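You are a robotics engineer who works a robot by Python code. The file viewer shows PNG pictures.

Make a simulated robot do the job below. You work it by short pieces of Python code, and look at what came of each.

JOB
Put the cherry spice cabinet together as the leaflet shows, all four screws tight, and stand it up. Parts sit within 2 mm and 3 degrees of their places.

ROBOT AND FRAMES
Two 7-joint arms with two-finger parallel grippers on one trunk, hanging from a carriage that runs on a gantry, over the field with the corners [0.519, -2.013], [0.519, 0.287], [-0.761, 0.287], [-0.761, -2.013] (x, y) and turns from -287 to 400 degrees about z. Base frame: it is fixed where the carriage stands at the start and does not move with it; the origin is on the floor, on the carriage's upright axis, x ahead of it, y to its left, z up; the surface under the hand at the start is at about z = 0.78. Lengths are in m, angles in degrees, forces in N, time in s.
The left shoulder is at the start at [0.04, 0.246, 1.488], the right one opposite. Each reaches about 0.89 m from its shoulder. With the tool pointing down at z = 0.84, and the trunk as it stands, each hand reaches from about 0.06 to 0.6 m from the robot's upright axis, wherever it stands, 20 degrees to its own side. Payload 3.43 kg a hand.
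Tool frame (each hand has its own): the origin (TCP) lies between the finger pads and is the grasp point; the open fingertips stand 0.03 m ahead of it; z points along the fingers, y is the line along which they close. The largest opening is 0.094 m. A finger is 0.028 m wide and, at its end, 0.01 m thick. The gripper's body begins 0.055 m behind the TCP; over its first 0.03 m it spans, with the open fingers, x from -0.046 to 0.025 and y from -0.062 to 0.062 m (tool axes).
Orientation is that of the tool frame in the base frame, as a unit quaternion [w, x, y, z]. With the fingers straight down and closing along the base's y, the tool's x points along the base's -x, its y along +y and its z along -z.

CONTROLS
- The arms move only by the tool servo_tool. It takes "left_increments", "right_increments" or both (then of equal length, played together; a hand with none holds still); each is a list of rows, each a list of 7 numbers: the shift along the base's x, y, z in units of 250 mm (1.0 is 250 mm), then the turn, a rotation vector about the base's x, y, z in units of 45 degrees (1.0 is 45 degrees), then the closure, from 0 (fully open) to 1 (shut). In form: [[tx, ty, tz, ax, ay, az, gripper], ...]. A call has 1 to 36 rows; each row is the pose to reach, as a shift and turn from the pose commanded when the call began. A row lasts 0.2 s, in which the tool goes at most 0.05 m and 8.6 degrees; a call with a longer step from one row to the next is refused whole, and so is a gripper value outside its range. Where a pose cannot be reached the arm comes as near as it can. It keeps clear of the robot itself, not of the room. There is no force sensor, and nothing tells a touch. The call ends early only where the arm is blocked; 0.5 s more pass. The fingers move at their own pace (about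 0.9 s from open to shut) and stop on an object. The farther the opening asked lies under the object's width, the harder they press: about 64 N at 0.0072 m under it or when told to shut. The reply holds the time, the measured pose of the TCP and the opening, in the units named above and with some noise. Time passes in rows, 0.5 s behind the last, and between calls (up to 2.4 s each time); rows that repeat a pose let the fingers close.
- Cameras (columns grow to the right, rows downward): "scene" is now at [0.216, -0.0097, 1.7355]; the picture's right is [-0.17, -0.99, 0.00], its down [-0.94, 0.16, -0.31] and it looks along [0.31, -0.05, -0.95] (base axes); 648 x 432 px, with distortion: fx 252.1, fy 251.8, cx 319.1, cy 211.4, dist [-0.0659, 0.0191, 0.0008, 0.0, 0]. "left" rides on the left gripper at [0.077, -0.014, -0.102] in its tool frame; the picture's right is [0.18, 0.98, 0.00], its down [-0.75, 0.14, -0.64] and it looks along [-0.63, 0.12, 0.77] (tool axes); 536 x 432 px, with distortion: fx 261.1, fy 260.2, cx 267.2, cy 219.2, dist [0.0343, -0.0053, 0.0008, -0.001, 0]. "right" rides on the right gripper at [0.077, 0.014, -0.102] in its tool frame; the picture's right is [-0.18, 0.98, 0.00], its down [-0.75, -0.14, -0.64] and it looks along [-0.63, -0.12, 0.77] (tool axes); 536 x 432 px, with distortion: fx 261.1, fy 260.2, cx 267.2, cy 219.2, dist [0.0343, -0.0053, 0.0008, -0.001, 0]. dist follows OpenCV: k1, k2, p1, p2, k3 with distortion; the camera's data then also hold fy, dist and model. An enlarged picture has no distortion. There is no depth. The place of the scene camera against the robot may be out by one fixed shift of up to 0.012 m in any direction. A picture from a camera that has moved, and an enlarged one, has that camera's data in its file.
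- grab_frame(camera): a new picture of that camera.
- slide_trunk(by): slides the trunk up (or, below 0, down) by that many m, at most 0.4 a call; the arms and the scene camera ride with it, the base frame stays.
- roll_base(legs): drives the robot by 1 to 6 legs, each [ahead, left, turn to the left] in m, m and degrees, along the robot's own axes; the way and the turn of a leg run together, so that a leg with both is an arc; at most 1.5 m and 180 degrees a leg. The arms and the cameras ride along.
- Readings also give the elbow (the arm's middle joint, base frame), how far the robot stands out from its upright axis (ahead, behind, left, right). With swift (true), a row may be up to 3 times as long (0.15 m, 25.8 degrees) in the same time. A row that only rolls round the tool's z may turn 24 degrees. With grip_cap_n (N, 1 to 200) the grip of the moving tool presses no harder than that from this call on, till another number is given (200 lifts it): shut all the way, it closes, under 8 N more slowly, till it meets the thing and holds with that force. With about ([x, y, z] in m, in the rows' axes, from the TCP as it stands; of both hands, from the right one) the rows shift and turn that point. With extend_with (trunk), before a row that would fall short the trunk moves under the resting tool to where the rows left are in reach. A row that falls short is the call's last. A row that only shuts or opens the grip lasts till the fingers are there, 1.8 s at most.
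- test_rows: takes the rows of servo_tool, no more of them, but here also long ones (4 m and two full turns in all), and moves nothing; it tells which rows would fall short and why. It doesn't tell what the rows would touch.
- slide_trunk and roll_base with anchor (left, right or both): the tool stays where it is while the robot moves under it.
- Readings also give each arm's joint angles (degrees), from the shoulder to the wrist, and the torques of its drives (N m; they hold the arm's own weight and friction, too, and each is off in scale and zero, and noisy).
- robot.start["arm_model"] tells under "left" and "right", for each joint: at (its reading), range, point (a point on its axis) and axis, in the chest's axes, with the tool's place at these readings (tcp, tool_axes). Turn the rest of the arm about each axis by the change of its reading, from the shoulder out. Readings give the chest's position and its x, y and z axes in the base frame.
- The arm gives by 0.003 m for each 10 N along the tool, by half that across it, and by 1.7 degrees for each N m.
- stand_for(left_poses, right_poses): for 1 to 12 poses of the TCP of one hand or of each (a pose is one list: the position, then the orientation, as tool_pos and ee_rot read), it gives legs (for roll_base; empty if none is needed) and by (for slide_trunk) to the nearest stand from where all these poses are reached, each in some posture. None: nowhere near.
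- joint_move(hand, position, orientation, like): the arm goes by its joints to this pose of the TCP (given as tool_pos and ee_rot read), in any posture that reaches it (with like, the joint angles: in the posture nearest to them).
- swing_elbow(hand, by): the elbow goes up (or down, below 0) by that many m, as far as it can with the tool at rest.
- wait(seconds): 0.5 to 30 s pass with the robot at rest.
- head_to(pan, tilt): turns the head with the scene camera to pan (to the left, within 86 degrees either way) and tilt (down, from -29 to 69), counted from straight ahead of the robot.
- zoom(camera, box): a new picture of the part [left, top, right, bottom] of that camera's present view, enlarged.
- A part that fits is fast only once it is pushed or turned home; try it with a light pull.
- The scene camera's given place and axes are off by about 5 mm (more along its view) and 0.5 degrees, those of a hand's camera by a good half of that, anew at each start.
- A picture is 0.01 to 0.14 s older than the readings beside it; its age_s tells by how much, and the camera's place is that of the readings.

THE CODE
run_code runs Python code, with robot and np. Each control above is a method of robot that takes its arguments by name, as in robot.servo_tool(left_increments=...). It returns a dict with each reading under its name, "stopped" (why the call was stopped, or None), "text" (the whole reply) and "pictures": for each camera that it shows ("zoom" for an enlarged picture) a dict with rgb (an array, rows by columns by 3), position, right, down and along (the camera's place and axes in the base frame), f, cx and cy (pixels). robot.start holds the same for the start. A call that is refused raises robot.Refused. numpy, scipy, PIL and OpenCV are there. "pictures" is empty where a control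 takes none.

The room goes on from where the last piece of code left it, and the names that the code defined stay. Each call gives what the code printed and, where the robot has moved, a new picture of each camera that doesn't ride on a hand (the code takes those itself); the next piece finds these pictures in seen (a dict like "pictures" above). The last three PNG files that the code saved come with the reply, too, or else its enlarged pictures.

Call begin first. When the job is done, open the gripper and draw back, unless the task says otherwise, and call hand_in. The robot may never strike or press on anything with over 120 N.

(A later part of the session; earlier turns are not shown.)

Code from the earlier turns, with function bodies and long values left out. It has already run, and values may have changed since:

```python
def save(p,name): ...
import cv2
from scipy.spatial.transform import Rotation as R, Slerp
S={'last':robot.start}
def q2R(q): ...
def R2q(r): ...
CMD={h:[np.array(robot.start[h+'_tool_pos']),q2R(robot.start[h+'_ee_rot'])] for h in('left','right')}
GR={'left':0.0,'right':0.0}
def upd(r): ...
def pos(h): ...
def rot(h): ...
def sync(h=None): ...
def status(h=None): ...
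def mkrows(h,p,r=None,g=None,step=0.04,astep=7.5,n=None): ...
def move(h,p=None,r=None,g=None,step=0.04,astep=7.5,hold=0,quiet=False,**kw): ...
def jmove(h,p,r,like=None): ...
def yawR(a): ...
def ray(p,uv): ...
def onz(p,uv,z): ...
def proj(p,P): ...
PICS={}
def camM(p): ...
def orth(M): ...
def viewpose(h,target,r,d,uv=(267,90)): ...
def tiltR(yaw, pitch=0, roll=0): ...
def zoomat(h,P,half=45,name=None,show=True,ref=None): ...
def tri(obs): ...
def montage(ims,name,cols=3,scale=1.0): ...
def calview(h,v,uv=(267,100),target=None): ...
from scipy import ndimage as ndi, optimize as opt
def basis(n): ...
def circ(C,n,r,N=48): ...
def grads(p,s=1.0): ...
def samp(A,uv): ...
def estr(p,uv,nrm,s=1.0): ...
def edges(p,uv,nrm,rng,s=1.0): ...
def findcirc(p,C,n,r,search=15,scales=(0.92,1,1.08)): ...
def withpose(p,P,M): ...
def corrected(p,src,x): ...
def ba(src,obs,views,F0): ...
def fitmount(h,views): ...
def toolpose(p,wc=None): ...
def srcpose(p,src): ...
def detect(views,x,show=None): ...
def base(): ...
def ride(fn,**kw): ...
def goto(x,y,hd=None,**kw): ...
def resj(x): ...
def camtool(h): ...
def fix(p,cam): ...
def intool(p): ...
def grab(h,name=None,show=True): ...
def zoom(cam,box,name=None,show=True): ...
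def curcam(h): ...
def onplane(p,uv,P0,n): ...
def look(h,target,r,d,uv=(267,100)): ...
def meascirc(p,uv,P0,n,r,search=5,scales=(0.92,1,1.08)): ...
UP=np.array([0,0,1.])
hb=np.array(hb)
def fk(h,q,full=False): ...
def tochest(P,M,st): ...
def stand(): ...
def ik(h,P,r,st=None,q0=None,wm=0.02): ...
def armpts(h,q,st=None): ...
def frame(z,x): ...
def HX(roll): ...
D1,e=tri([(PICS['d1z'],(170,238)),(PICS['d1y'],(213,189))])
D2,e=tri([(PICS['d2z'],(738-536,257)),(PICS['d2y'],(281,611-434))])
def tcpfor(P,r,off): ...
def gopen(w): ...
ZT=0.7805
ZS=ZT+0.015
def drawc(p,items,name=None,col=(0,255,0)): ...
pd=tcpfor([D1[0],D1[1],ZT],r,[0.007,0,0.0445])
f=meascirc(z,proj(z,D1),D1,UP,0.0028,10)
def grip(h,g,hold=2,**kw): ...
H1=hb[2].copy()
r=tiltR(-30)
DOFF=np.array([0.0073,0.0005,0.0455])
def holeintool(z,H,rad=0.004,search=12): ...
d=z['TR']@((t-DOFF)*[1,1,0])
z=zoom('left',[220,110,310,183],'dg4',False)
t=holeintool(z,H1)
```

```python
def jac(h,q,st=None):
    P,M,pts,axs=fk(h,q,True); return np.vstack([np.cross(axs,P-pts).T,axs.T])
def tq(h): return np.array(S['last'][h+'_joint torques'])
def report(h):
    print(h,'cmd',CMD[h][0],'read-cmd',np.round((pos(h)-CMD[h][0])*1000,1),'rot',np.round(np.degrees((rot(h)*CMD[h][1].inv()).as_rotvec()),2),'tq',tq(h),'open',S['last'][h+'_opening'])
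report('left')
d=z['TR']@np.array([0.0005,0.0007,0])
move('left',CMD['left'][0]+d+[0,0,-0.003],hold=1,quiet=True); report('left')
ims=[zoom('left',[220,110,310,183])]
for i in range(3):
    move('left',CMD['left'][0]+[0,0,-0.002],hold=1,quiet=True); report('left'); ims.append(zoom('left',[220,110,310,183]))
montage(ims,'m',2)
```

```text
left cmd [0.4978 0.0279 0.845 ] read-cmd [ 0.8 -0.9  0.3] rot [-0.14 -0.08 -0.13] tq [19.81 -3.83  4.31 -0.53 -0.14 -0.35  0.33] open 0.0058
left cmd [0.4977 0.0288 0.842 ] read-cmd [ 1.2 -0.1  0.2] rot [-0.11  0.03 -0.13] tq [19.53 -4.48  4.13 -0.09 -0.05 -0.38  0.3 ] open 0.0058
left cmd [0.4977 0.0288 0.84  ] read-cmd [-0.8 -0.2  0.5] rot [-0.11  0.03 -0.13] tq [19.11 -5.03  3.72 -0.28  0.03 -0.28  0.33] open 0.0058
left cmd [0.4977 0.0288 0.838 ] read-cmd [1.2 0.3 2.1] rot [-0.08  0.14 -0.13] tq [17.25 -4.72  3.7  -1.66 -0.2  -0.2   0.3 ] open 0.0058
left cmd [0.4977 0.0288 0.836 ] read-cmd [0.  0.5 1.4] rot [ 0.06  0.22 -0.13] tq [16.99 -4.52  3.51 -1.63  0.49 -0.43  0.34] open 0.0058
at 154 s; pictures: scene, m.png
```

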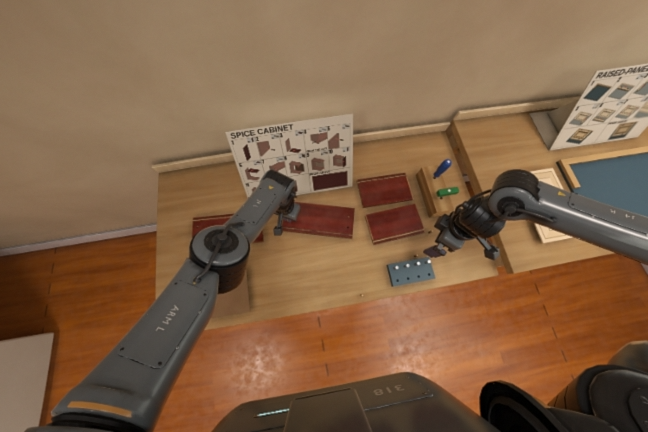

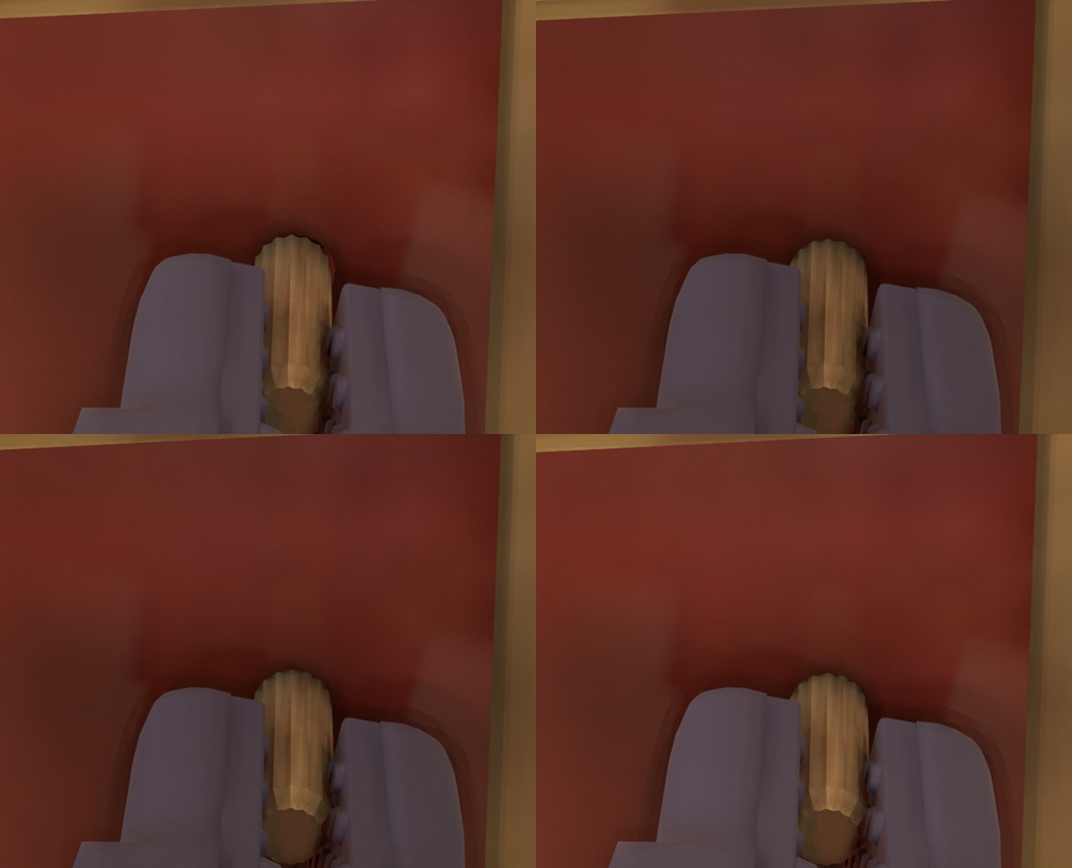

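```python
T0={}
def tare(h): T0[h]=tq(h).copy()
def force(h):
    J=jac(h,S['last'][h+'_joint angles']); dt=tq(h)-T0[h]
    # force of the world on the hand (chest axes), moments regularised
    A=-J.T; W=np.diag([1,1,1,1,3,3,3]); Rg=np.diag([0.02,0.02,0.02,1.0,1.0,1.0])
    w=np.linalg.lstsq(np.vstack([W@A,Rg]),np.r_[W@dt,np.zeros(6)],rcond=None)[0]; return w
T0['left']=np.array([19.3,-4.75,3.95,-0.2,0,-0.33,0.32])
print(force('left'))
ims=[]
for i in range(5):
    move('left',CMD['left'][0]+[0,0,-0.002],hold=1,quiet=True); report('left'); w=force('left'); print('   F',np.round(w,1)); ims.append(zoom('left',[220,110,310,183]))
    if abs(w[2])>25: break
montage(ims,'m',3)
```

```text
[-2.3019  0.6265  7.5892 -0.0424 -0.0884 -0.0653]
left cmd [0.4977 0.0288 0.834 ] read-cmd [0.9 0.2 1.3] rot [ 0.03  0.11 -0.13] tq [15.99 -4.1   2.78 -1.62  0.44 -0.49  0.4 ] open 0.0058
   F [-2.2  0.3  9.8 -0.1 -0.  -0.1]
left cmd [0.4977 0.0288 0.832 ] read-cmd [ 0.6 -0.1  3.6] rot [ 0.17  0.19 -0.13] tq [15.1  -4.11  3.09 -1.85  0.83 -0.46  0.37] open 0.0058
   F [-3.4  0.8 13.   0.  -0.  -0.1]
left cmd [0.4977 0.0288 0.83  ] read-cmd [ 0.9 -1.1  5. ] rot [ 0.06  0.22 -0.13] tq [15.1  -3.74  1.69 -2.67  1.02 -0.64  0.39] open 0.0058
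   F [-4.9  0.5 14.7 -0.  -0.1 -0. ]
left cmd [0.4977 0.0288 0.828 ] read-cmd [1.5 0.2 5.2] rot [ 0.12  0.44 -0.13] tq [15.58 -4.26  1.69 -3.05  1.99 -1.08  0.31] open 0.0058
   F [-8.9  2.5 18.7 -0.1 -0.1  0. ]
left cmd [0.4977 0.0288 0.826 ] read-cmd [1.7 0.1 6.7] rot [ 0.29  0.63 -0.13] tq [15.03 -3.7   2.3  -3.63  2.18 -1.27  0.4 ] open 0.0058
   F [-10.2   2.5  21.3   0.   -0.1  -0.1]
at 156 s; pictures: scene, m.png
```

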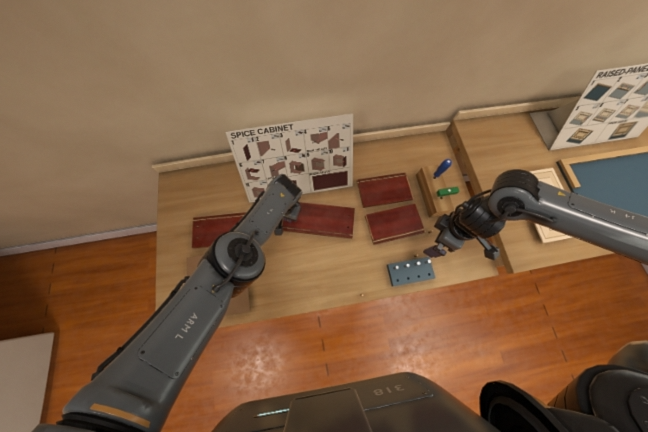

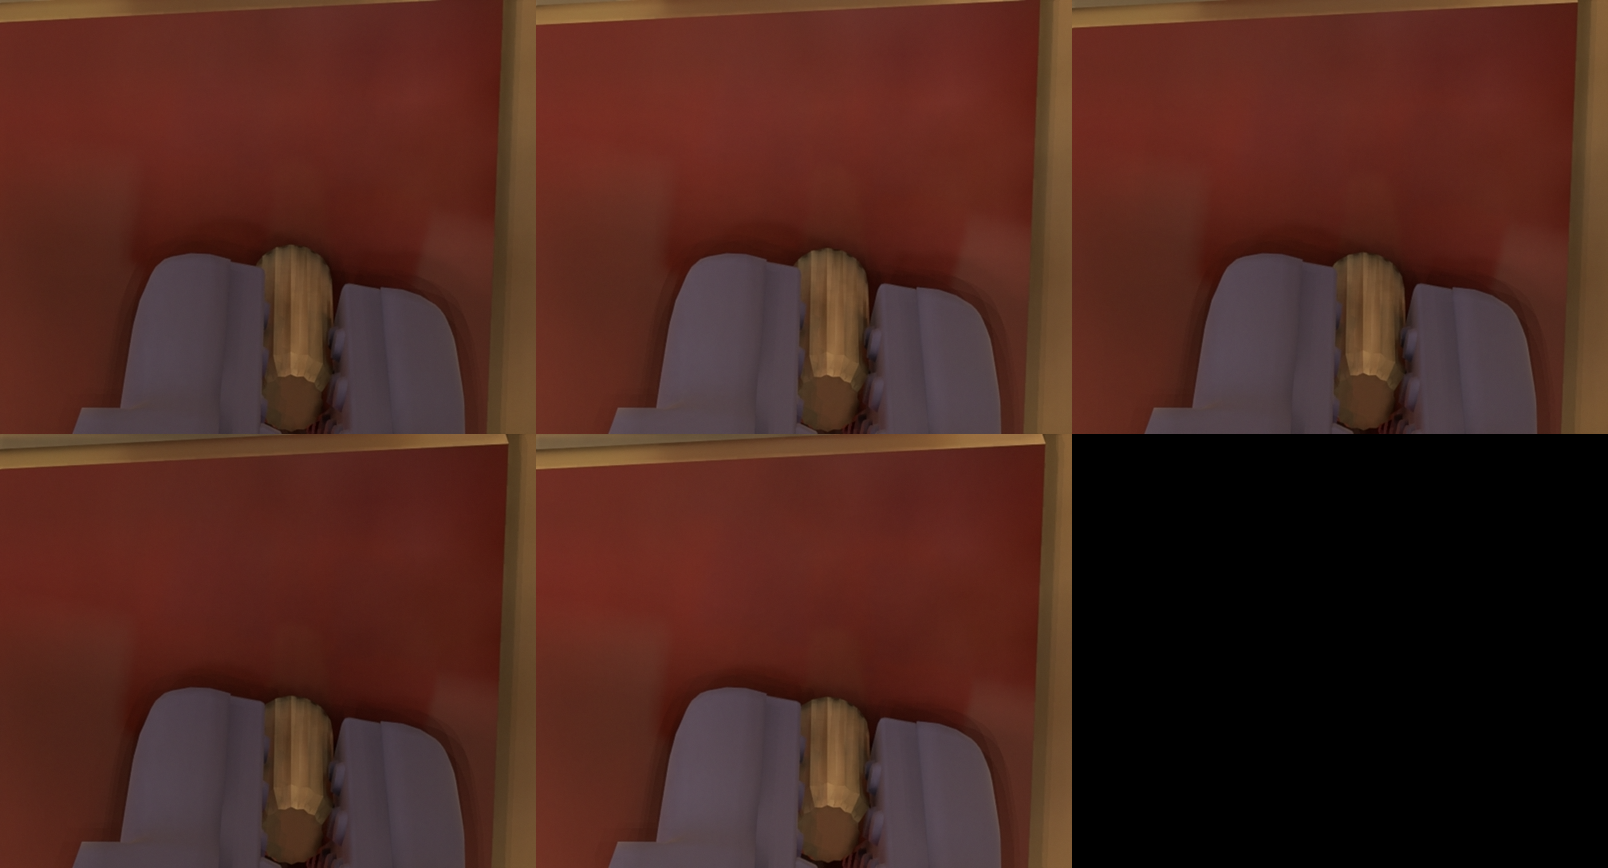

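```python
move('left',CMD['left'][0]+[0,0,0.006],hold=1,quiet=True); report('left')
grip('left',gopen(0.03),3)
move('left',CMD['left'][0]+[0,0,0.04],quiet=True)
look('left',H1,tiltR(-30,25),0.17,(267,110))
za=zoomat('left',H1+[0,0,0.01],45,'a',False)
look('left',H1,tiltR(-100,25),0.17,(267,110))
zb=zoomat('left',H1+[0,0,0.01],45,'b',False)
H1=np.array([0.4921,0.0325,ZS])
montage([drawc(z,[circ(H1+[0,0,h_],UP,0.0028) for h_ in(0.02,)]+[circ(H1,UP,0.004)]) for z in(za,zb)]+[za,zb],'m',2)
```

```text
left cmd [0.4977 0.0288 0.832 ] read-cmd [ 0.4 -0.3 -0.2] rot [-0.08  0.14 -0.02] tq [19.61 -4.73  2.96 -2.79 -0.06 -0.28  0.21] open 0.0058
left opening 0.03 None
at 164 s; pictures: scene, m.png
```

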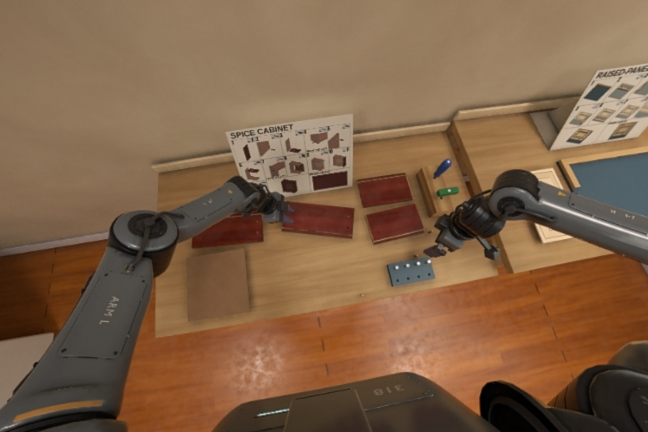

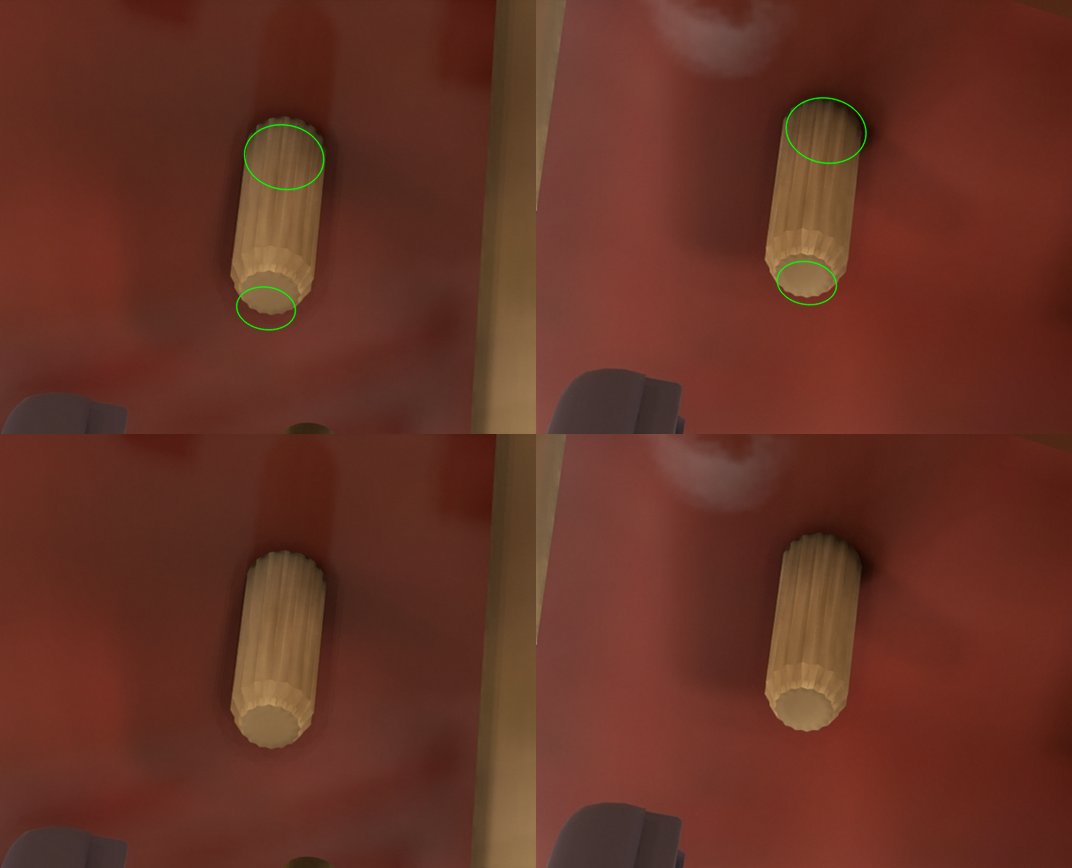

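```python
r=tiltR(-30)
top=H1+[0,0,0.0188]
pp=tcpfor(top,r,[0,0.003,0.03])
move('left',pp+[0,0,0.03],r,g=1,hold=3)
move('left',pp+[0,0,0.002],hold=1); tare('left')
for dz in(0.003,0.006,0.009,0.012):
    move('left',pp-[0,0,dz],hold=1,quiet=True); report('left'); print('  F',np.round(force('left'),1))
move('left',pp+[0,0,0.03],step=0.02)
look('left',H1,tiltR(-30,25),0.17,(267,110))
za=zoomat('left',H1+[0,0,0.01],45,'a',False)
drawc(za,[circ(H1+[0,0,0.0188],UP,0.0028),circ(H1,UP,0.004)],'a')
```

```text
left at [0.4895 0.0292 0.873 ] err mm [-1.1 -0.7 -1.3] ang 0.2 open 0.0
left at [0.4897 0.028  0.8452] err mm [-0.9 -1.9 -1.1] ang 0.3 open 0.0
left cmd [0.4906 0.0299 0.8413] read-cmd [ 0.3 -1.1  3.9] rot [-0.08  0.14 -0.02] tq [16.88 -2.87  3.95 -0.52  1.26 -0.68  0.3 ] open 0.0
  F [-4.9  2.4 13.2 -0.3 -0.   0.1]
left cmd [0.4906 0.0299 0.8383] read-cmd [ 0.5 -1.2  6.8] rot [ 0.01  0.47 -0.27] tq [15.99 -2.54  3.22 -1.75  1.84 -0.65  0.19] open 0.0
  F [-8.1  2.8 19.1 -0.2 -0.3  0.2]
left cmd [0.4906 0.0299 0.8353] read-cmd [ 0.6 -1.2  9.7] rot [ 0.04  0.58 -0.13] tq [13.84 -1.36  3.   -2.66  3.12 -1.04  0.29] open 0.0
  F [-12.6   4.   30.2  -0.2  -0.3   0.1]
left cmd [0.4906 0.0299 0.8323] read-cmd [ 1.5  0.7 12.8] rot [ 0.27  1.   -0.13] tq [10.86 -0.88  1.81 -1.82  4.4  -1.27  0.28] open 0.0
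  F [-15.8   6.1  42.   -0.2  -0.    0.1]
left at [0.491  0.0296 0.8756] err mm [ 0.4 -0.3  1.3] ang 0.2 open 0.0
at 171 s; pictures: scene, a.png
```

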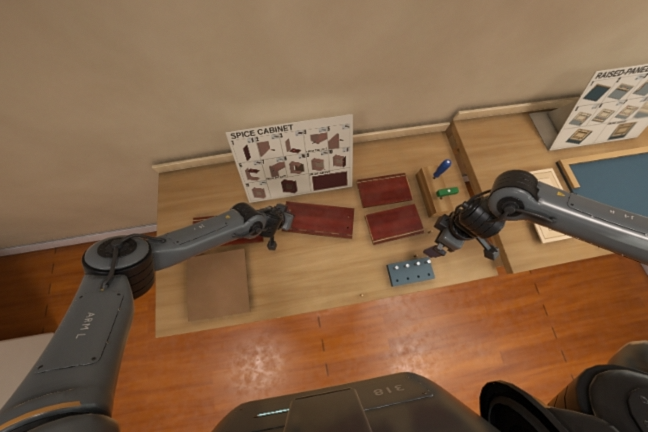

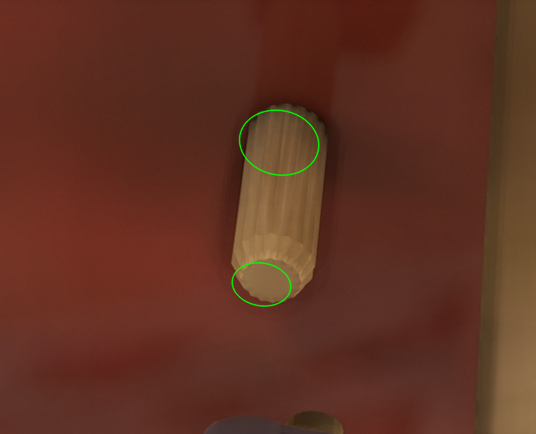

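```python
ZT=0.781; ZS=ZT+0.015; DL=0.029
move('left',[0.35,0.15,1.0],tiltR(-30),g=0)
def pick_dowel(h,D,r,name='pd'):
    D=np.array([D[0],D[1],ZT+DL]); off=[0.007,0,0.045]
    pd=tcpfor([D[0],D[1],ZT],r,off)
    move(h,pd+[0,0,0.05],r,g=gopen(0.03),quiet=True); move(h,pd+[0,0,0.03],hold=1,quiet=True)
    z0=zoomat(h,D,50); X=meascirc(z0,proj(z0,D),D,UP,0.0028,22); t=z0['TR'].T@(X-z0['TP']); print('  hover t',t,'shift',X-D)
    return z0,X
def pick_dowel2(h,D,r):
    off=[0.007,0,0.045]; pd=tcpfor([D[0],D[1],ZT],r,off)
    move(h,pd,r,g=gopen(0.02),hold=1,step=0.02,quiet=True); report(h)
    z1=zoom(h,[220,130,310,203])
    grip(h,gopen(0.009)); grip(h,1.0,3)
    move(h,pd+[0,0,0.05],step=0.02,quiet=True)
    z2=zoom(h,[220,130,310,203]); return z1,z2
r=tiltR(60)
z0,X=pick_dowel('right',D2,r)
drawc(z0,[circ(X,UP,0.0028)],'a')
```

```text
left at [0.3493 0.1498 1.0019] err mm [-0.7 -0.2  1.9] ang 0.2 open 0.0934
  circ [ 0.1768 -0.188   0.81  ] d 5.71 q 0.58
  hover t [0.0072 0.0003 0.0461] shift [-0.0006 -0.0005  0.    ]
at 176 s; pictures: scene, a.png
```

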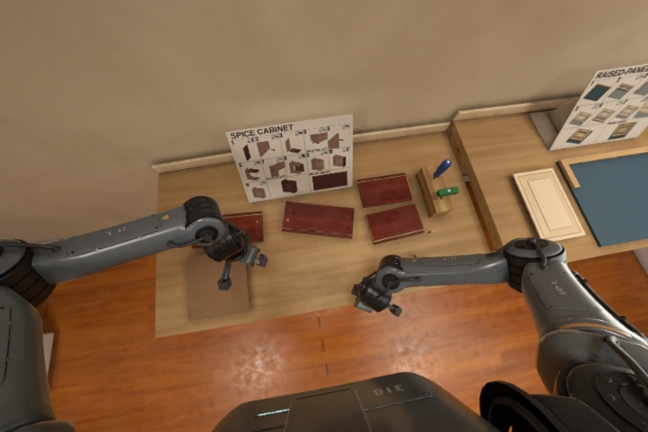

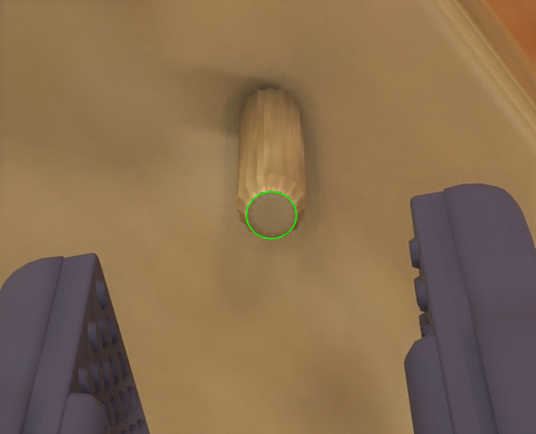

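```python
D2=np.array([0.177,-0.1878,0.81])
z1,z2=pick_dowel2('right',D2,r)
D2=np.array([0.305,-0.34,0.81]); r=tiltR(60)
pd=tcpfor([D2[0],D2[1],ZT],r,[0.007,0,0.045])
move('right',[0.20,-0.22,0.91],quiet=True)
move('right',pd+[0,0,0.085],r,quiet=True)
move('right',pd+[0,0,0.004],r,step=0.02,hold=1); report('right')
move('right',pd+[0,0,-0.0003],r,hold=1); report('right')
z3=zoom('right',[220,130,310,203])
grip('right',gopen(0.005)); grip('right',gopen(0.010),3); grip('right',gopen(0.025),3)
z4=zoom('right',[220,130,310,203])
move('right',pd+[0,0,0.04],step=0.02)
montage([z1,z2,z3,z4],'m',2)
```

```text
right cmd [ 0.1805 -0.1817  0.826 ] read-cmd [-1.3  1.2  0.5] rot [-0.16  0.04  0.  ] tq [7.14 3.82 4.59 7.05 0.03 0.16 0.  ] open 0.0206
right opening 0.009 None
right opening 0.0059 None
right at [ 0.3085 -0.334   0.8292] err mm [ 0.  -0.1 -0.8] ang 0.2 open 0.0059
right cmd [ 0.3085 -0.3339  0.83  ] read-cmd [ 0.  -0.1 -0.8] rot [-0.1  -0.06  0.1 ] tq [9.88 7.13 6.25 3.96 0.06 0.12 0.04] open 0.0059
right at [ 0.3085 -0.3324  0.8254] err mm [ 0.   1.5 -0.3] ang 0.2 open 0.0059
right cmd [ 0.3085 -0.3339  0.8257] read-cmd [ 0.   1.5 -0.3] rot [-0.1  -0.06  0.1 ] tq [ 9.88  7.32  6.27  3.79 -0.07  0.17  0.06] open 0.0059
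right opening 0.0068 None
right opening 0.0093 None
right opening 0.0245 None
right at [ 0.3105 -0.3343  0.866 ] err mm [ 2.  -0.4 -0. ] ang 0.2 open 0.0245
at 188 s; pictures: scene, m.png
```

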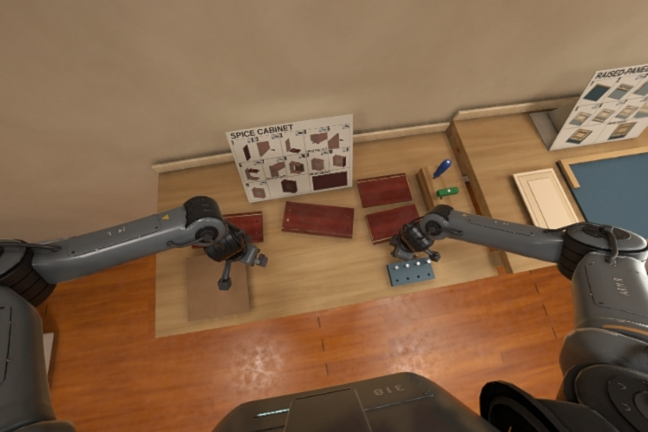

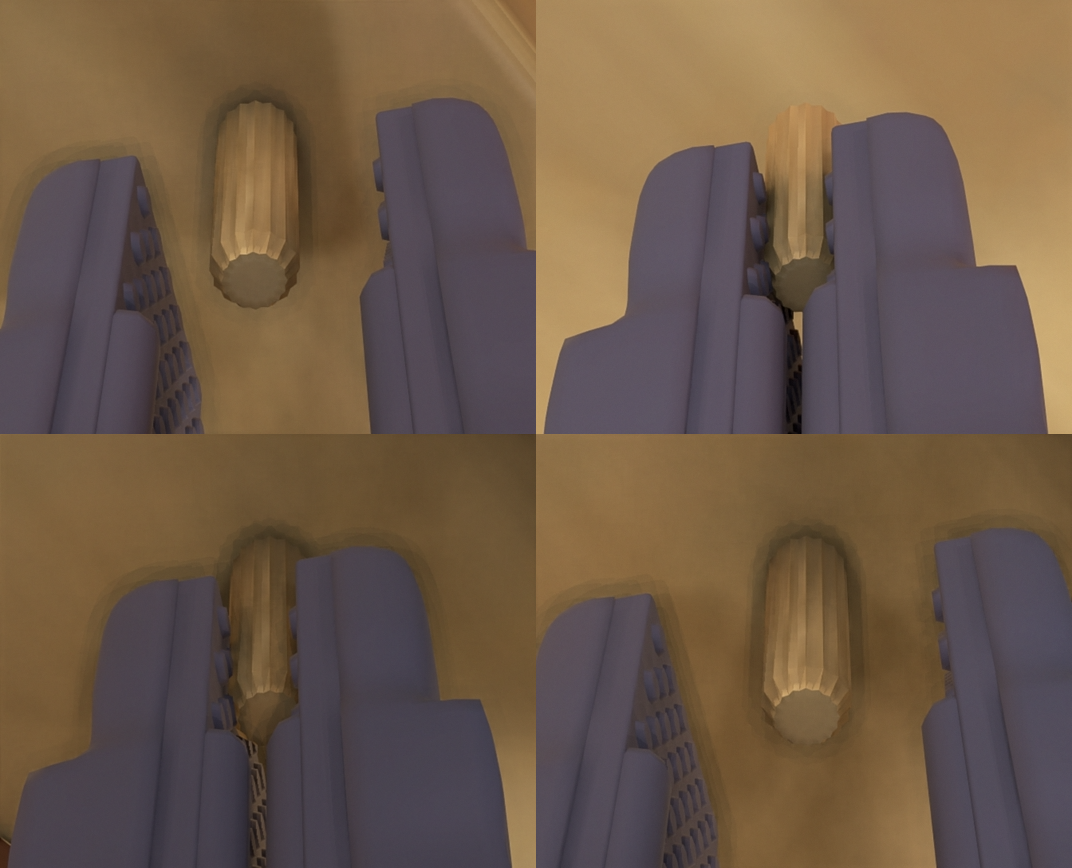

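```python
move('right',[0.30,-0.42,1.05],tiltR(45),g=0)
CB=np.array([0.4791,-0.0837]); aB=-15.95
ZD=ZS+0.03
move('left',[*CB,ZD+0.06],tiltR(aB),g=0)
move('left',[*CB,ZD+0.003],hold=1,step=0.02); tare('left')
move('left',[*CB,ZD-0.003],hold=1); report('left'); print(force('left'))
a=grab('left')
move('left',[CB[0]-0.05,CB[1]+0.01,ZD-0.003],step=0.01,hold=1); report('left'); print(force('left'))
b=grab('left')
montage([a,b],'m',2)
```

```text
right at [ 0.3016 -0.4204  1.0498] err mm [ 1.6 -0.4 -0.2] ang 0.4 open 0.0934
left at [ 0.4791 -0.0819  0.887 ] err mm [0.  1.8 1. ] ang 0.3 open 0.0934
!!! STOPPED None ['left hand out of reach, approached as far as the arm can: row 1 (row 1: joint 2, 3 at its end (1 is at the shoulder); short by 0.011 m and 0.0 degrees)']
left at [ 0.4783 -0.0829  0.8779] err mm [-0.8  0.8 48.9] ang 0.4 open 0.0934
!!! STOPPED None ['left hand out of reach, approached as far as the arm can: row 1 (row 1: joint 2, 3 at its end (1 is at the shoulder); short by 0.023 m and 0.0 degrees)']
left at [ 0.4771 -0.0814  0.8749] err mm [-2.   2.3 51.9] ang 0.1 open 0.0934
left cmd [ 0.4771 -0.0814  0.8749] read-cmd [0. 0. 0.] rot [0. 0. 0.] tq [18.69 -6.4   3.81 -4.2  -0.12 -0.25  0.32] open 0.0934
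[-0.0175  1.397   0.6603 -0.1637 -0.0211 -0.0457]
left at [ 0.4344 -0.0738  0.8253] err mm [ 5.3 -0.1  2.3] ang 0.3 open 0.0934
left cmd [ 0.4291 -0.0737  0.823 ] read-cmd [ 5.3 -0.1  2.3] rot [ 0.08 -0.24  0.  ] tq [12.16 -5.76  3.35 -1.17 -0.21  0.2   0.3 ] open 0.0934
[ 3.3733  2.375  12.4847 -0.2322  0.172  -0.0004]
at 195 s; pictures: scene, m.png
```

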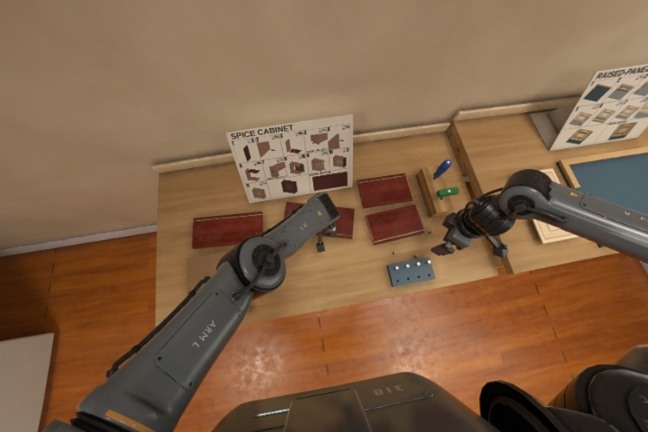

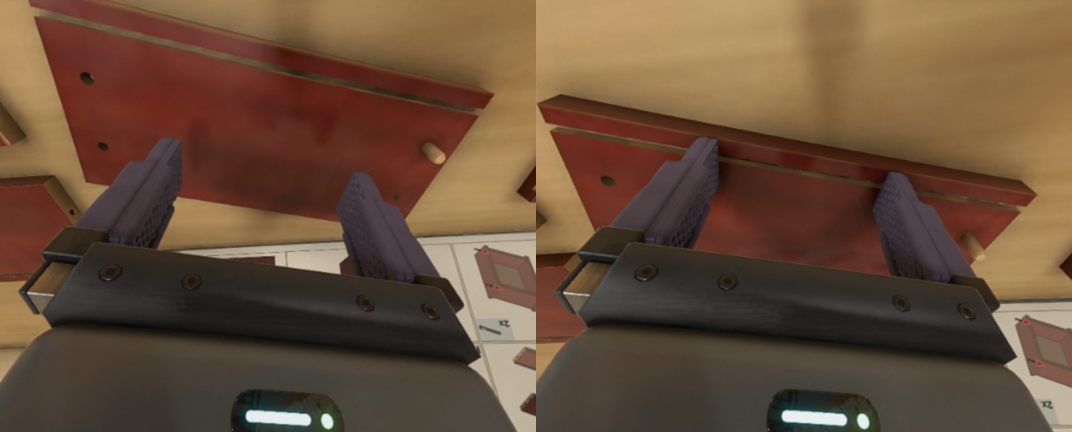

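```python
_move=move
class Short(Exception): pass
def move(h,*a,soft=False,**k):
    res=_move(h,*a,**k)
    if not res['ok'] and not soft: raise Short(h)
    return res
move('left',CMD['left'][0]+[0,0,0.02],step=0.01)
move('left',[0.40,-0.02,1.08],tiltR(-16))
move('right',[0.30,-0.42,1.15],tiltR(45))
ride(robot.slide_trunk,by=-0.14)
goto(0.0,-0.2,0)
print(S['last']['text'])
```

```text
left at [ 0.4295 -0.0747  0.8423] err mm [ 0.4 -1.  -0.7] ang 0.1 open 0.0934
left at [ 0.4007 -0.0164  1.0787] err mm [ 0.7  3.6 -1.3] ang 0.4 open 0.0934
right at [ 0.3023 -0.422   1.1484] err mm [ 2.3 -2.  -1.6] ang 0.1 open 0.0934
base [-0.0013 -0.0249  0.    ] chest z 1.3443 L [ 0.4006 -0.0176  0.9393] R [ 0.3018 -0.4215  1.0091]
base [ 0.0025 -0.1983 -0.3   ] chest z 1.3455 L [ 0.4005 -0.1931  0.9395] R [ 0.3017 -0.5967  1.0075]
clock: 203.0
left_tool_pos: [0.4005, -0.1931, 0.9395]
left_ee_rot: [0.001, 0.14, 0.99, -0.003]
left_opening: 0.0934
left_joint angles: [83.0, 10.5, -106.9, 96.7, -72.4, -9.0, 159.9]
left_joint torques: [18.71, -0.88, 10.15, 0.18, -0.09, -0.33, 0.34]
left_elbow: [0.3761, 0.0806, 1.2915]
right_tool_pos: [0.3017, -0.5967, 1.0075]
right_ee_rot: [0.0, -0.381, 0.924, 0.0]
right_opening: 0.0934
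right_joint angles: [63.0, 85.8, -76.7, 130.2, -80.7, -10.2, 88.4]
right_joint torques: [7.54, 6.58, 8.98, 1.44, 0.02, 0.26, 0.01]
right_elbow: [0.093, -0.7816, 1.3284]
trunk travel left (down, up): [-0.498, 0.283]
robot x, y, heading: [0.0025, -0.1983, -0.3]
stands out: [0.462, 0.094, 0.343, 0.654]
chest position: [0.0015, -0.1999, 1.3455]
chest axes: [[1.0, -0.0021, 0.0], [0.0021, 1.0, -0.0003], [0.0, 0.0003, 1.0]]
head pan, tilt: [-9.8, 71.7]
at 203 s; pictures: scene
```

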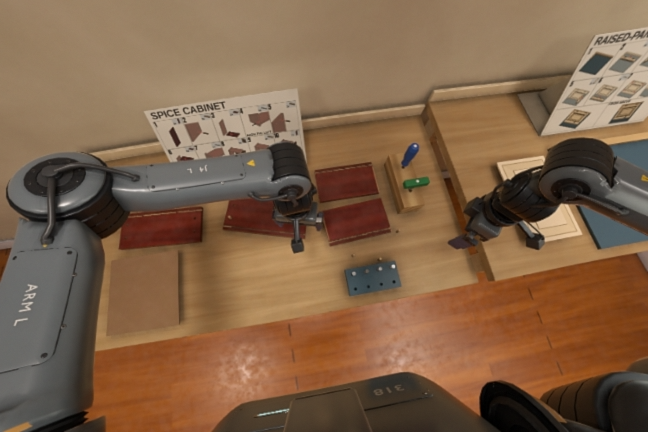

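```python
LS,LB,WD,TH=0.2693,0.2035,0.118,0.015
def boxedges(dims,c=(0,0,0),inset=0.003):
    d=np.array(dims)/2; E=[]
    for ax in range(3):
        o=[i for i in range(3) if i!=ax]
        for s0 in(-1,1):
            for s1 in(-1,1):
                p=np.zeros(3); p[o[0]]=s0*d[o[0]]; p[o[1]]=s1*d[o[1]]; a=p.copy(); b=p.copy(); a[ax]=-d[ax]+inset; b[ax]=d[ax]-inset
                n0=np.zeros(3); n0[o[0]]=s0; n1=np.zeros(3); n1[o[1]]=s1
                E.append((a+c,b+c,n0,n1))
    return E
def panel(L,holes=None):
    m=dict(edges=boxedges([WD,L,TH]),circ=[],boxes=[(np.zeros(3),np.array([WD,L,TH])/2)])
    if holes=='side':
        for s in(-1,1):
            m['circ']+=[(np.array([0.020,s*0.1147,TH/2]),UP,0.0039),(np.array([-0.025,s*0.1147,TH/2]),UP,0.0036)]
    return m
SIDE=panel(LS,'side'); BOARD=panel(LB)
def samples(m,T,p,ds=0.004):
    P,Rm=T; cam=Rm.T@(p['position']-P); pts=[];tg=[]
    for a,b,n0,n1 in m['edges']:
        v=cam-a; v=v/np.linalg.norm(v)
        if max(v@n0,v@n1)<0.03: continue
        n=max(2,int(np.linalg.norm(b-a)/ds)); t=np.linspace(0,1,n)[:,None]; pts.append(a+(b-a)*t); tg.append(np.tile((b-a)/np.linalg.norm(b-a),(n,1)))
    for c,n,rr in m['circ']:
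        if (cam-c)@n/np.linalg.norm(cam-c)<0.2: continue
        q=circ(c,n,rr,16); pts.append(q); t=np.roll(q,-1,0)-np.roll(q,1,0); tg.append(t/np.linalg.norm(t,axis=1,keepdims=True))
    pts=np.vstack(pts);tg=np.vstack(tg); ok=np.ones(len(pts),bool)
    for c,hd in m['boxes']:
        d=cam-pts; d=np.where(np.abs(d)<1e-9,1e-9,d); h2=hd-0.0003; t1=(c-h2-pts)/d; t2=(c+h2-pts)/d
        tn=np.minimum(t1,t2).max(1); tf=np.maximum(t1,t2).min(1); ok&=~((tn<tf)&(tf>0)&(tn<1))
    return pts[ok],tg[ok]
def handmask(p,W):
    # True where a world point is hidden by the camera's own hand
    if p.get('cam') not in('left','right'): return np.zeros(len(W),bool)
    Q=(W-p['TP'])@p['TR'] if 'TP' in p else W; cam=camtool(p['cam'])[0]; o=p['open']/2; hid=np.zeros(len(W),bool)
    for lo,hi in[((-.016,o-.001,-.06),(.0165,o+.016,.032)),((-.016,-o-.016,-.06),(.0165,-o+.001,.032)),((-.05,-.064,-.2),(.024,.064,-.049))]:
        d=cam-Q; d=np.where(np.abs(d)<1e-9,1e-9,d); t1=(np.array(lo)-Q)/d; t2=(np.array(hi)-Q)/d
        tn=np.minimum(t1,t2).max(1); tf=np.maximum(t1,t2).min(1); hid|=((tn<tf)&(tf>0)&(tn<1))
    return hid
def applyx(T,x): return (T[0]+x[:3],R.from_rotvec(x[3:]).as_matrix()@T[1])
def fitmodel(m,T,pics,dof=(0,1,5),rngs=(10,6,3,2),name=None,ds=0.003,thr=0.08,prior=None):
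    for rg in rngs:
        D=[]
        for p in pics:
            pts,tg=samples(m,T,p,ds); W=pts@T[1].T+T[0]; front=((W-p['position'])@p['along']>0.02)&~handmask(p,W)
            pts,tg,W=pts[front],tg[front],W[front]
            if len(pts)==0: D.append(None); continue
            uv=proj(p,W); t2=proj(p,W+tg@T[1].T*0.0005)-uv; t2/=np.linalg.norm(t2,axis=1,keepdims=True)+1e-12; nr=np.c_[t2[:,1],-t2[:,0]]
            Hh,Ww=p['rgb'].shape[:2]; ok=(uv[:,0]>rg+2)&(uv[:,0]<Ww-rg-3)&(uv[:,1]>rg+2)&(uv[:,1]<Hh-rg-3)
            if ok.sum()==0: D.append(None); continue
            d,w=edges(p,uv[ok],nr[ok],rg); g=w>thr
            D.append((pts[ok][g],(uv[ok]+d[:,None]*nr[ok])[g],nr[ok][g]) if g.sum() else None)
        def f(y):
            x=np.zeros(6); x[list(dof)]=y; T2=applyx(T,x)
            return np.concatenate([((proj(p,d[0]@T2[1].T+T2[0])-d[1])*d[2]).sum(1) for p,d in zip(pics,D) if d is not None])
        s=opt.least_squares(f,np.zeros(len(dof)),loss='cauchy',f_scale=max(0.5,rg/5),x_scale=[0.001 if k<3 else 0.01 for k in dof],diff_step=None)
        x=np.zeros(6); x[list(dof)]=s.x; T=applyx(T,x)
    print('  fit pos',T[0],'eul',np.round(R.from_matrix(T[1]).as_euler('xyz',degrees=True),2),'n',len(s.fun),'inl %.2f'%np.mean(np.abs(s.fun)<0.8))
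    if name: montage([overlay(m,T,p) for p in pics],name,min(len(pics),2))
    return T
def overlay(m,T,p,col=(0,255,0)):
    im=p['rgb'].copy(); pts,_=samples(m,T,p,0.004); W=pts@T[1].T+T[0]; W=W[((W-p['position'])@p['along']>0.02)&~handmask(p,W)]
    if len(W):
        for u in proj(p,W):
            if abs(u).max()<3000: cv2.circle(im,(int(round(u[0]*16)),int(round(u[1]*16))),12,col,-1,cv2.LINE_AA,4)
    return im
def flat(x,y,a): return (np.array([x,y,ZT+TH/2]),R.from_euler('z',a,degrees=True).as_matrix())
def yawof(T): return np.degrees(np.arctan2(T[1][1,0],T[1][0,0]))
move('left',[0.45,-0.08,0.96],tiltR(-16,-5))
p=grab('left')
TB=fitmodel(SIDE,flat(0.475,-0.083,164.05),[p],name='a')
```

```text
left at [ 0.4521 -0.0757  0.9615] err mm [2.1 4.3 1.5] ang 0.1 open 0.0934
  fit pos [ 0.4763 -0.0824  0.7885] eul [  0.     0.   164.37] n 223 inl 0.68
at 205 s; pictures: scene, a.png
```

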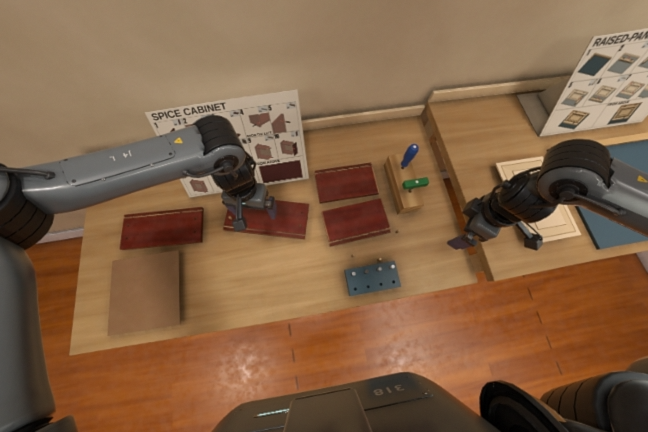

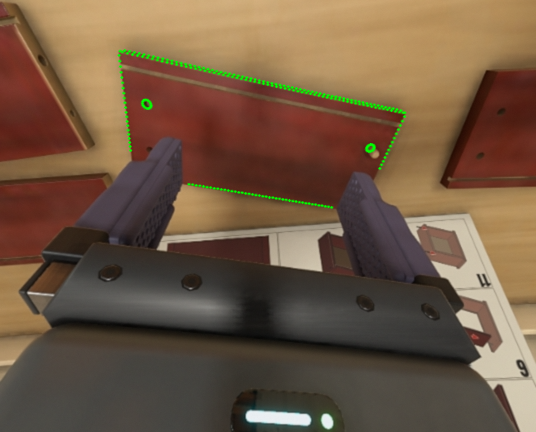

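```python
def trim(h,n=5,d=(0,0,0.001),rotate=True):
    p0=CMD[h][0].copy(); E=[];A=[]
    for i in range(n):
        move(h,p0+np.array(d)*((i+n+1)%2),quiet=True); E.append(pos(h)-CMD[h][0]); A.append((rot(h)*CMD[h][1].inv()).as_rotvec())
    e=np.mean(E,0); a=np.mean(A,0); CMD[h][0]=CMD[h][0]+e
    if rotate: CMD[h][1]=R.from_rotvec(a)*CMD[h][1]
    print(h,'trim mm',np.round(e*1000,2),'deg',np.round(np.degrees(a),2))
trim('left')
CB=TB[0][:2]; aB=yawof(TB)-180
move('left',[*CB,ZD+0.02],tiltR(aB),g=0)
move('left',[*CB,ZD+0.003],hold=1,step=0.02); tare('left')
move('left',[*CB,ZD-0.003],hold=1); report('left'); print(force('left'))
a=grab('left')
move('left',[CB[0]-0.05,CB[1]+0.01,ZD-0.003],step=0.01,hold=1); report('left'); print(force('left'))
b=grab('left')
montage([a,b],'m',2)
```

```text
left trim mm [0.78 2.54 0.22] deg [-0.01 -0.02  0.11]
left at [ 0.4782 -0.0822  0.8466] err mm [1.9 0.2 0.6] ang 0.4 open 0.0934
left at [ 0.4763 -0.0829  0.8298] err mm [ 0.  -0.5  0.8] ang 0.3 open 0.0934
left at [ 0.4763 -0.0835  0.8253] err mm [ 0.  -1.1  2.3] ang 0.3 open 0.0935
left cmd [ 0.4763 -0.0824  0.823 ] read-cmd [ 0.  -1.1  2.3] rot [0.14 0.21 0.  ] tq [18.78  0.42  7.87 -0.22  0.31 -0.53  0.24] open 0.0935
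[-0.6983 -1.2359  4.7     0.4712  0.2555  0.1405]
left at [ 0.43   -0.0738  0.8252] err mm [ 3.7 -1.4  2.2] ang 0.3 open 0.0936
left cmd [ 0.4263 -0.0724  0.823 ] read-cmd [ 3.7 -1.4  2.2] rot [-0.14 -0.21  0.12] tq [12.97  0.78  5.03  1.65 -0.73  0.23  0.22] open 0.0936
[ 6.6462 -2.7802 10.1559  0.5471  0.5929  0.1197]
at 211 s; pictures: scene, m.png
```

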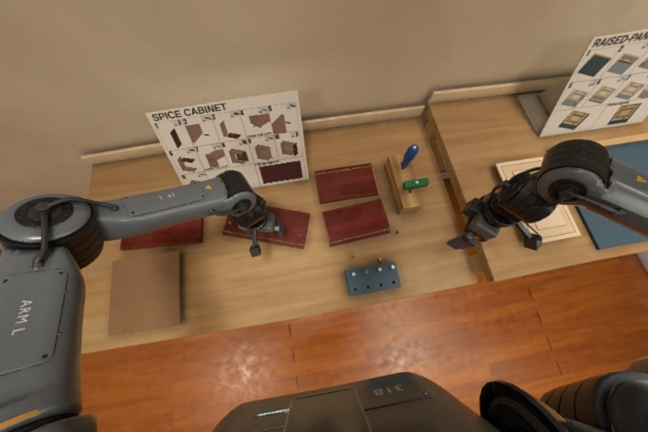

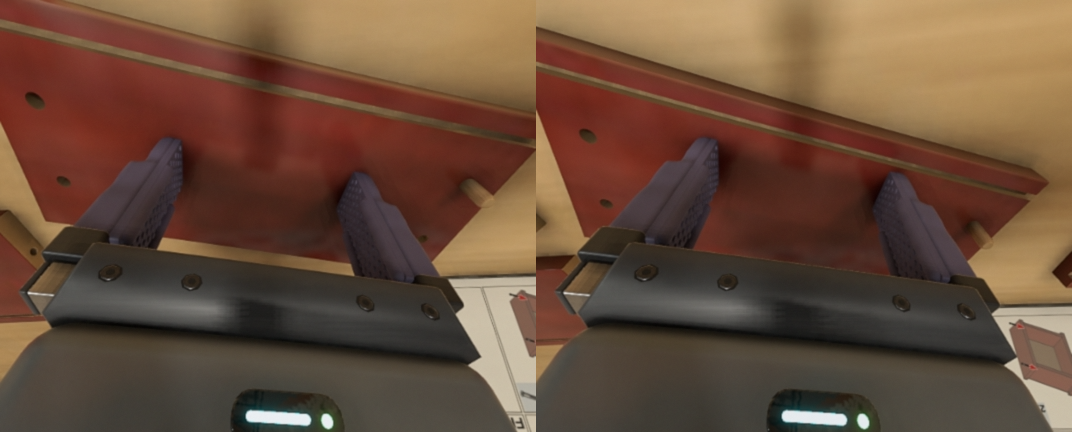

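```python
TB=fitmodel(SIDE,flat(0.447,-0.078,164.4),[b],rngs=(20,12,6,3,2),name='a')
move('left',[CMD['left'][0][0],CMD['left'][0][1],ZD+0.008],step=0.02,quiet=True)
CB=TB[0][:2]; aB=yawof(TB)-180
move('left',[*CB,ZD+0.004],tiltR(aB),hold=1,quiet=True); tare('left')
move('left',[*CB,ZD-0.007],hold=1,step=0.005); print(force('left'))
a=grab('left')
move('left',[CB[0]-0.05,CB[1]+0.01,ZD-0.007],step=0.01,hold=1); report('left'); print(force('left'))
b=grab('left')
montage([a,b],'m',2)
```

```text
fit pos [ 0.4538 -0.0792  0.7885] eul [  0.     0.   160.76] n 179 inl 0.91
left at [ 0.4531 -0.081   0.8254] err mm [-0.7 -1.8  6.4] ang 0.2 open 0.0936
[-7.47    0.7584 19.5408 -0.0596 -0.1986  0.0744]
left at [ 0.4106 -0.0713  0.8261] err mm [ 6.8 -2.1  7.1] ang 0.5 open 0.0938
left cmd [ 0.4038 -0.0692  0.819 ] read-cmd [ 6.8 -2.1  7.1] rot [-0.17 -0.32  0.35] tq [ 9.81  0.91  2.88  1.29 -0.89  0.73  0.2 ] open 0.0938
[ 6.2423 -0.9603 18.3031  0.1133 -0.0583  0.1291]
at 215 s; pictures: scene, a.png, m.png
```

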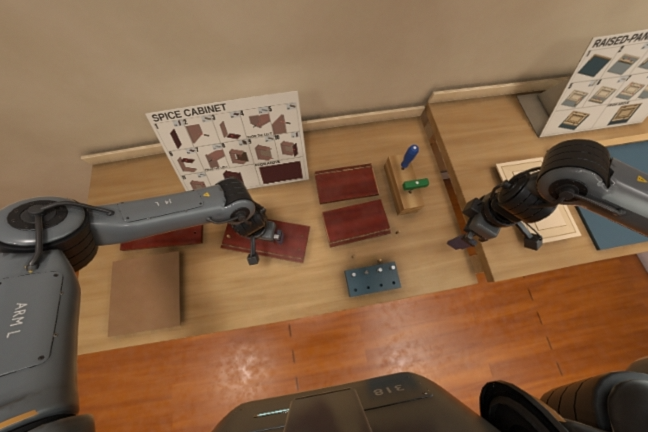

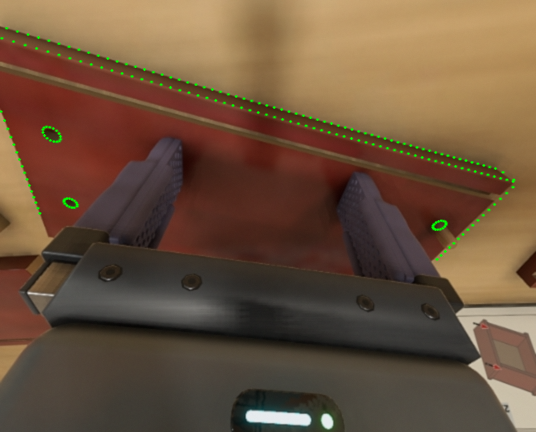

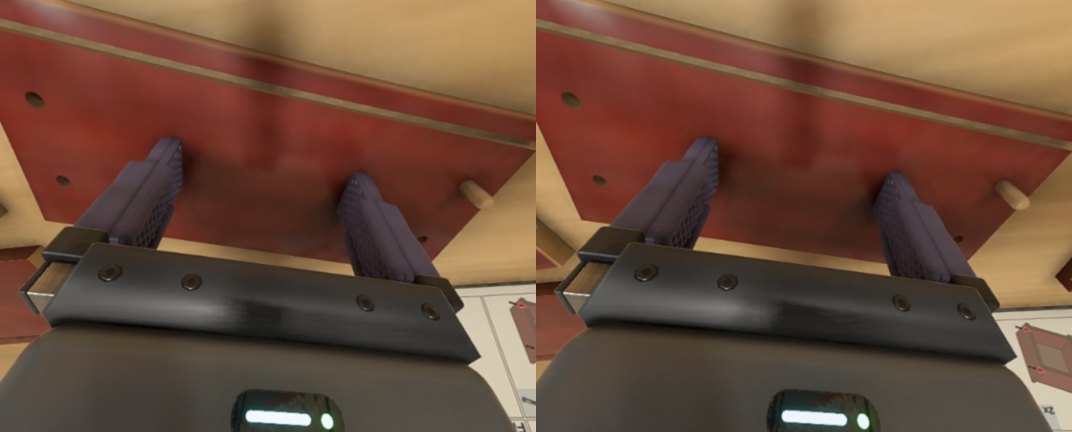

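```python
move('left',[0.355,-0.05,ZD-0.007],step=0.012,hold=1)
move('left',[0.36,-0.05,ZD+0.03],step=0.01,g=0,quiet=True)
def handyaw(h):
    x=CMD[h][1].as_matrix()[:,0]; return np.degrees(np.arctan2(-x[1],-x[0]))
def findflat(m,T,h,yaw=None,name='a',d=0.34,g=None,rngs=(16,10,6,3,2)):
    r=tiltR(handyaw(h) if yaw is None else yaw,-8)
    if g is not None: GR[h]=g
    look(h,T[0],r,d,(267,100)); p=grab(h)
    return fitmodel(m,T,[p],rngs=rngs,name=name)
def Rz(a): return R.from_euler('z',a,degrees=True).as_matrix()
def pushturn(h,T,L,end,ang,yawpref,cor=None):
    # end=+-1: which end (part Y) is pushed; ang: degrees, + is ccw
    P,M=T; side=np.sign(ang)*end   # part X side where the finger stands
    c=M@np.array([0,-end*(L/2+0.012 if cor is None else cor),0])+P
    f0=M@np.array([side*(WD/2+0.0105),end*(L/2-0.022),0])+P; f0[2]=ZT+0.034
    out=M@np.array([side,0,0.]); y=yawof(T)+90; y=y+180*np.round((yawpref-y-ang/2)/180)
    move(h,f0+out*0.014+[0,0,0.07],tiltR(y),g=1,quiet=True,hold=1)
    move(h,f0+out*0.014,step=0.02,quiet=True,hold=1)
    if pos(h)[2]-CMD[h][0][2]>0.005:
        move(h,CMD[h][0]+[0,0,0.05]); raise Short('landed on something')
    p0,r0=CMD[h]; rows=[]; n=int(abs(ang)/2.5)+1
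    rows.append(list((f0+out*0.005-p0)/0.25)+[0,0,0,1])
    for i in range(n+1):
        a=ang*i/n; q=c+Rz(a)@(f0-c); q[2]=f0[2]; rows.append(list((q-p0)/0.25)+[0,0,a/45,1])
    res=upd(robot.servo_tool(**{h+'_increments':rows})); CMD[h]=[q,R.from_euler('z',ang,degrees=True)*r0]
    if res['stopped'] or 'short' in res['text']: print(res['text']); sync(h); raise Short(h)
    o2=Rz(ang)@out
    move(h,q+o2*0.008,quiet=True); move(h,q+o2*0.008+[0,0,0.07],quiet=True)
    Pn=c+Rz(ang)@(P-c); return (Pn,Rz(ang)@M)
def bestend(T,L,ang,target):
    P,M=T; o=[]
    for end in(-1,1):
        c=M@np.array([0,-end*(L/2+0.012),0])+P; o.append((np.linalg.norm((c+Rz(ang)@(P-c))[:2]-target),end))
    return min(o)[1]
TB=findflat(SIDE,flat(0.362,-0.052,160.8),'left')
```

```text
left at [ 0.3612 -0.0543  0.8263] err mm [ 6.2 -4.3  7.3] ang 0.6 open 0.0938
  fit pos [ 0.3586 -0.0523  0.7885] eul [  0.     0.   160.53] n 293 inl 0.80
at 219 s; pictures: scene, a.png
```

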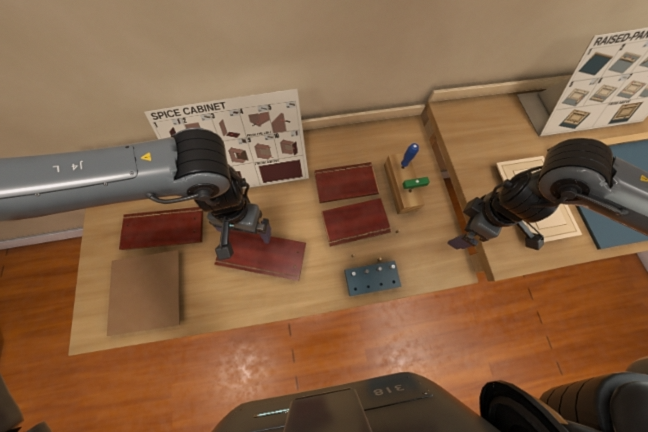

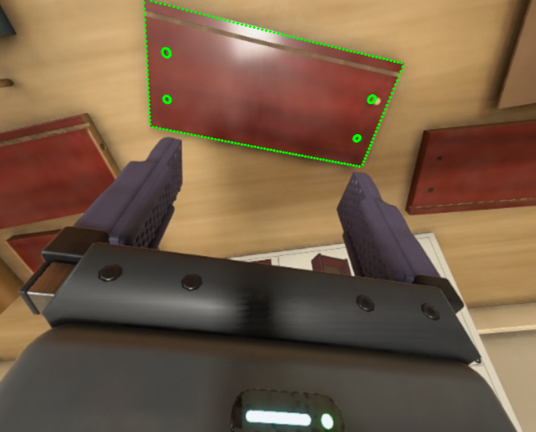

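```python
tgt=np.array([0.35,-0.05])
e=bestend(TB,LS,-25,tgt); print(e)
Tp=pushturn('left',TB,LS,e,-25,-80); print(Tp[0],yawof(Tp))
TB=findflat(SIDE,Tp,'left',yaw=-45)
```

```text
1
[ 0.3047 -0.0186  0.7885] 135.52985388705807
  fit pos [ 0.3058 -0.0172  0.7885] eul [  0.     0.   136.09] n 266 inl 0.86
at 231 s; pictures: scene, a.png
```

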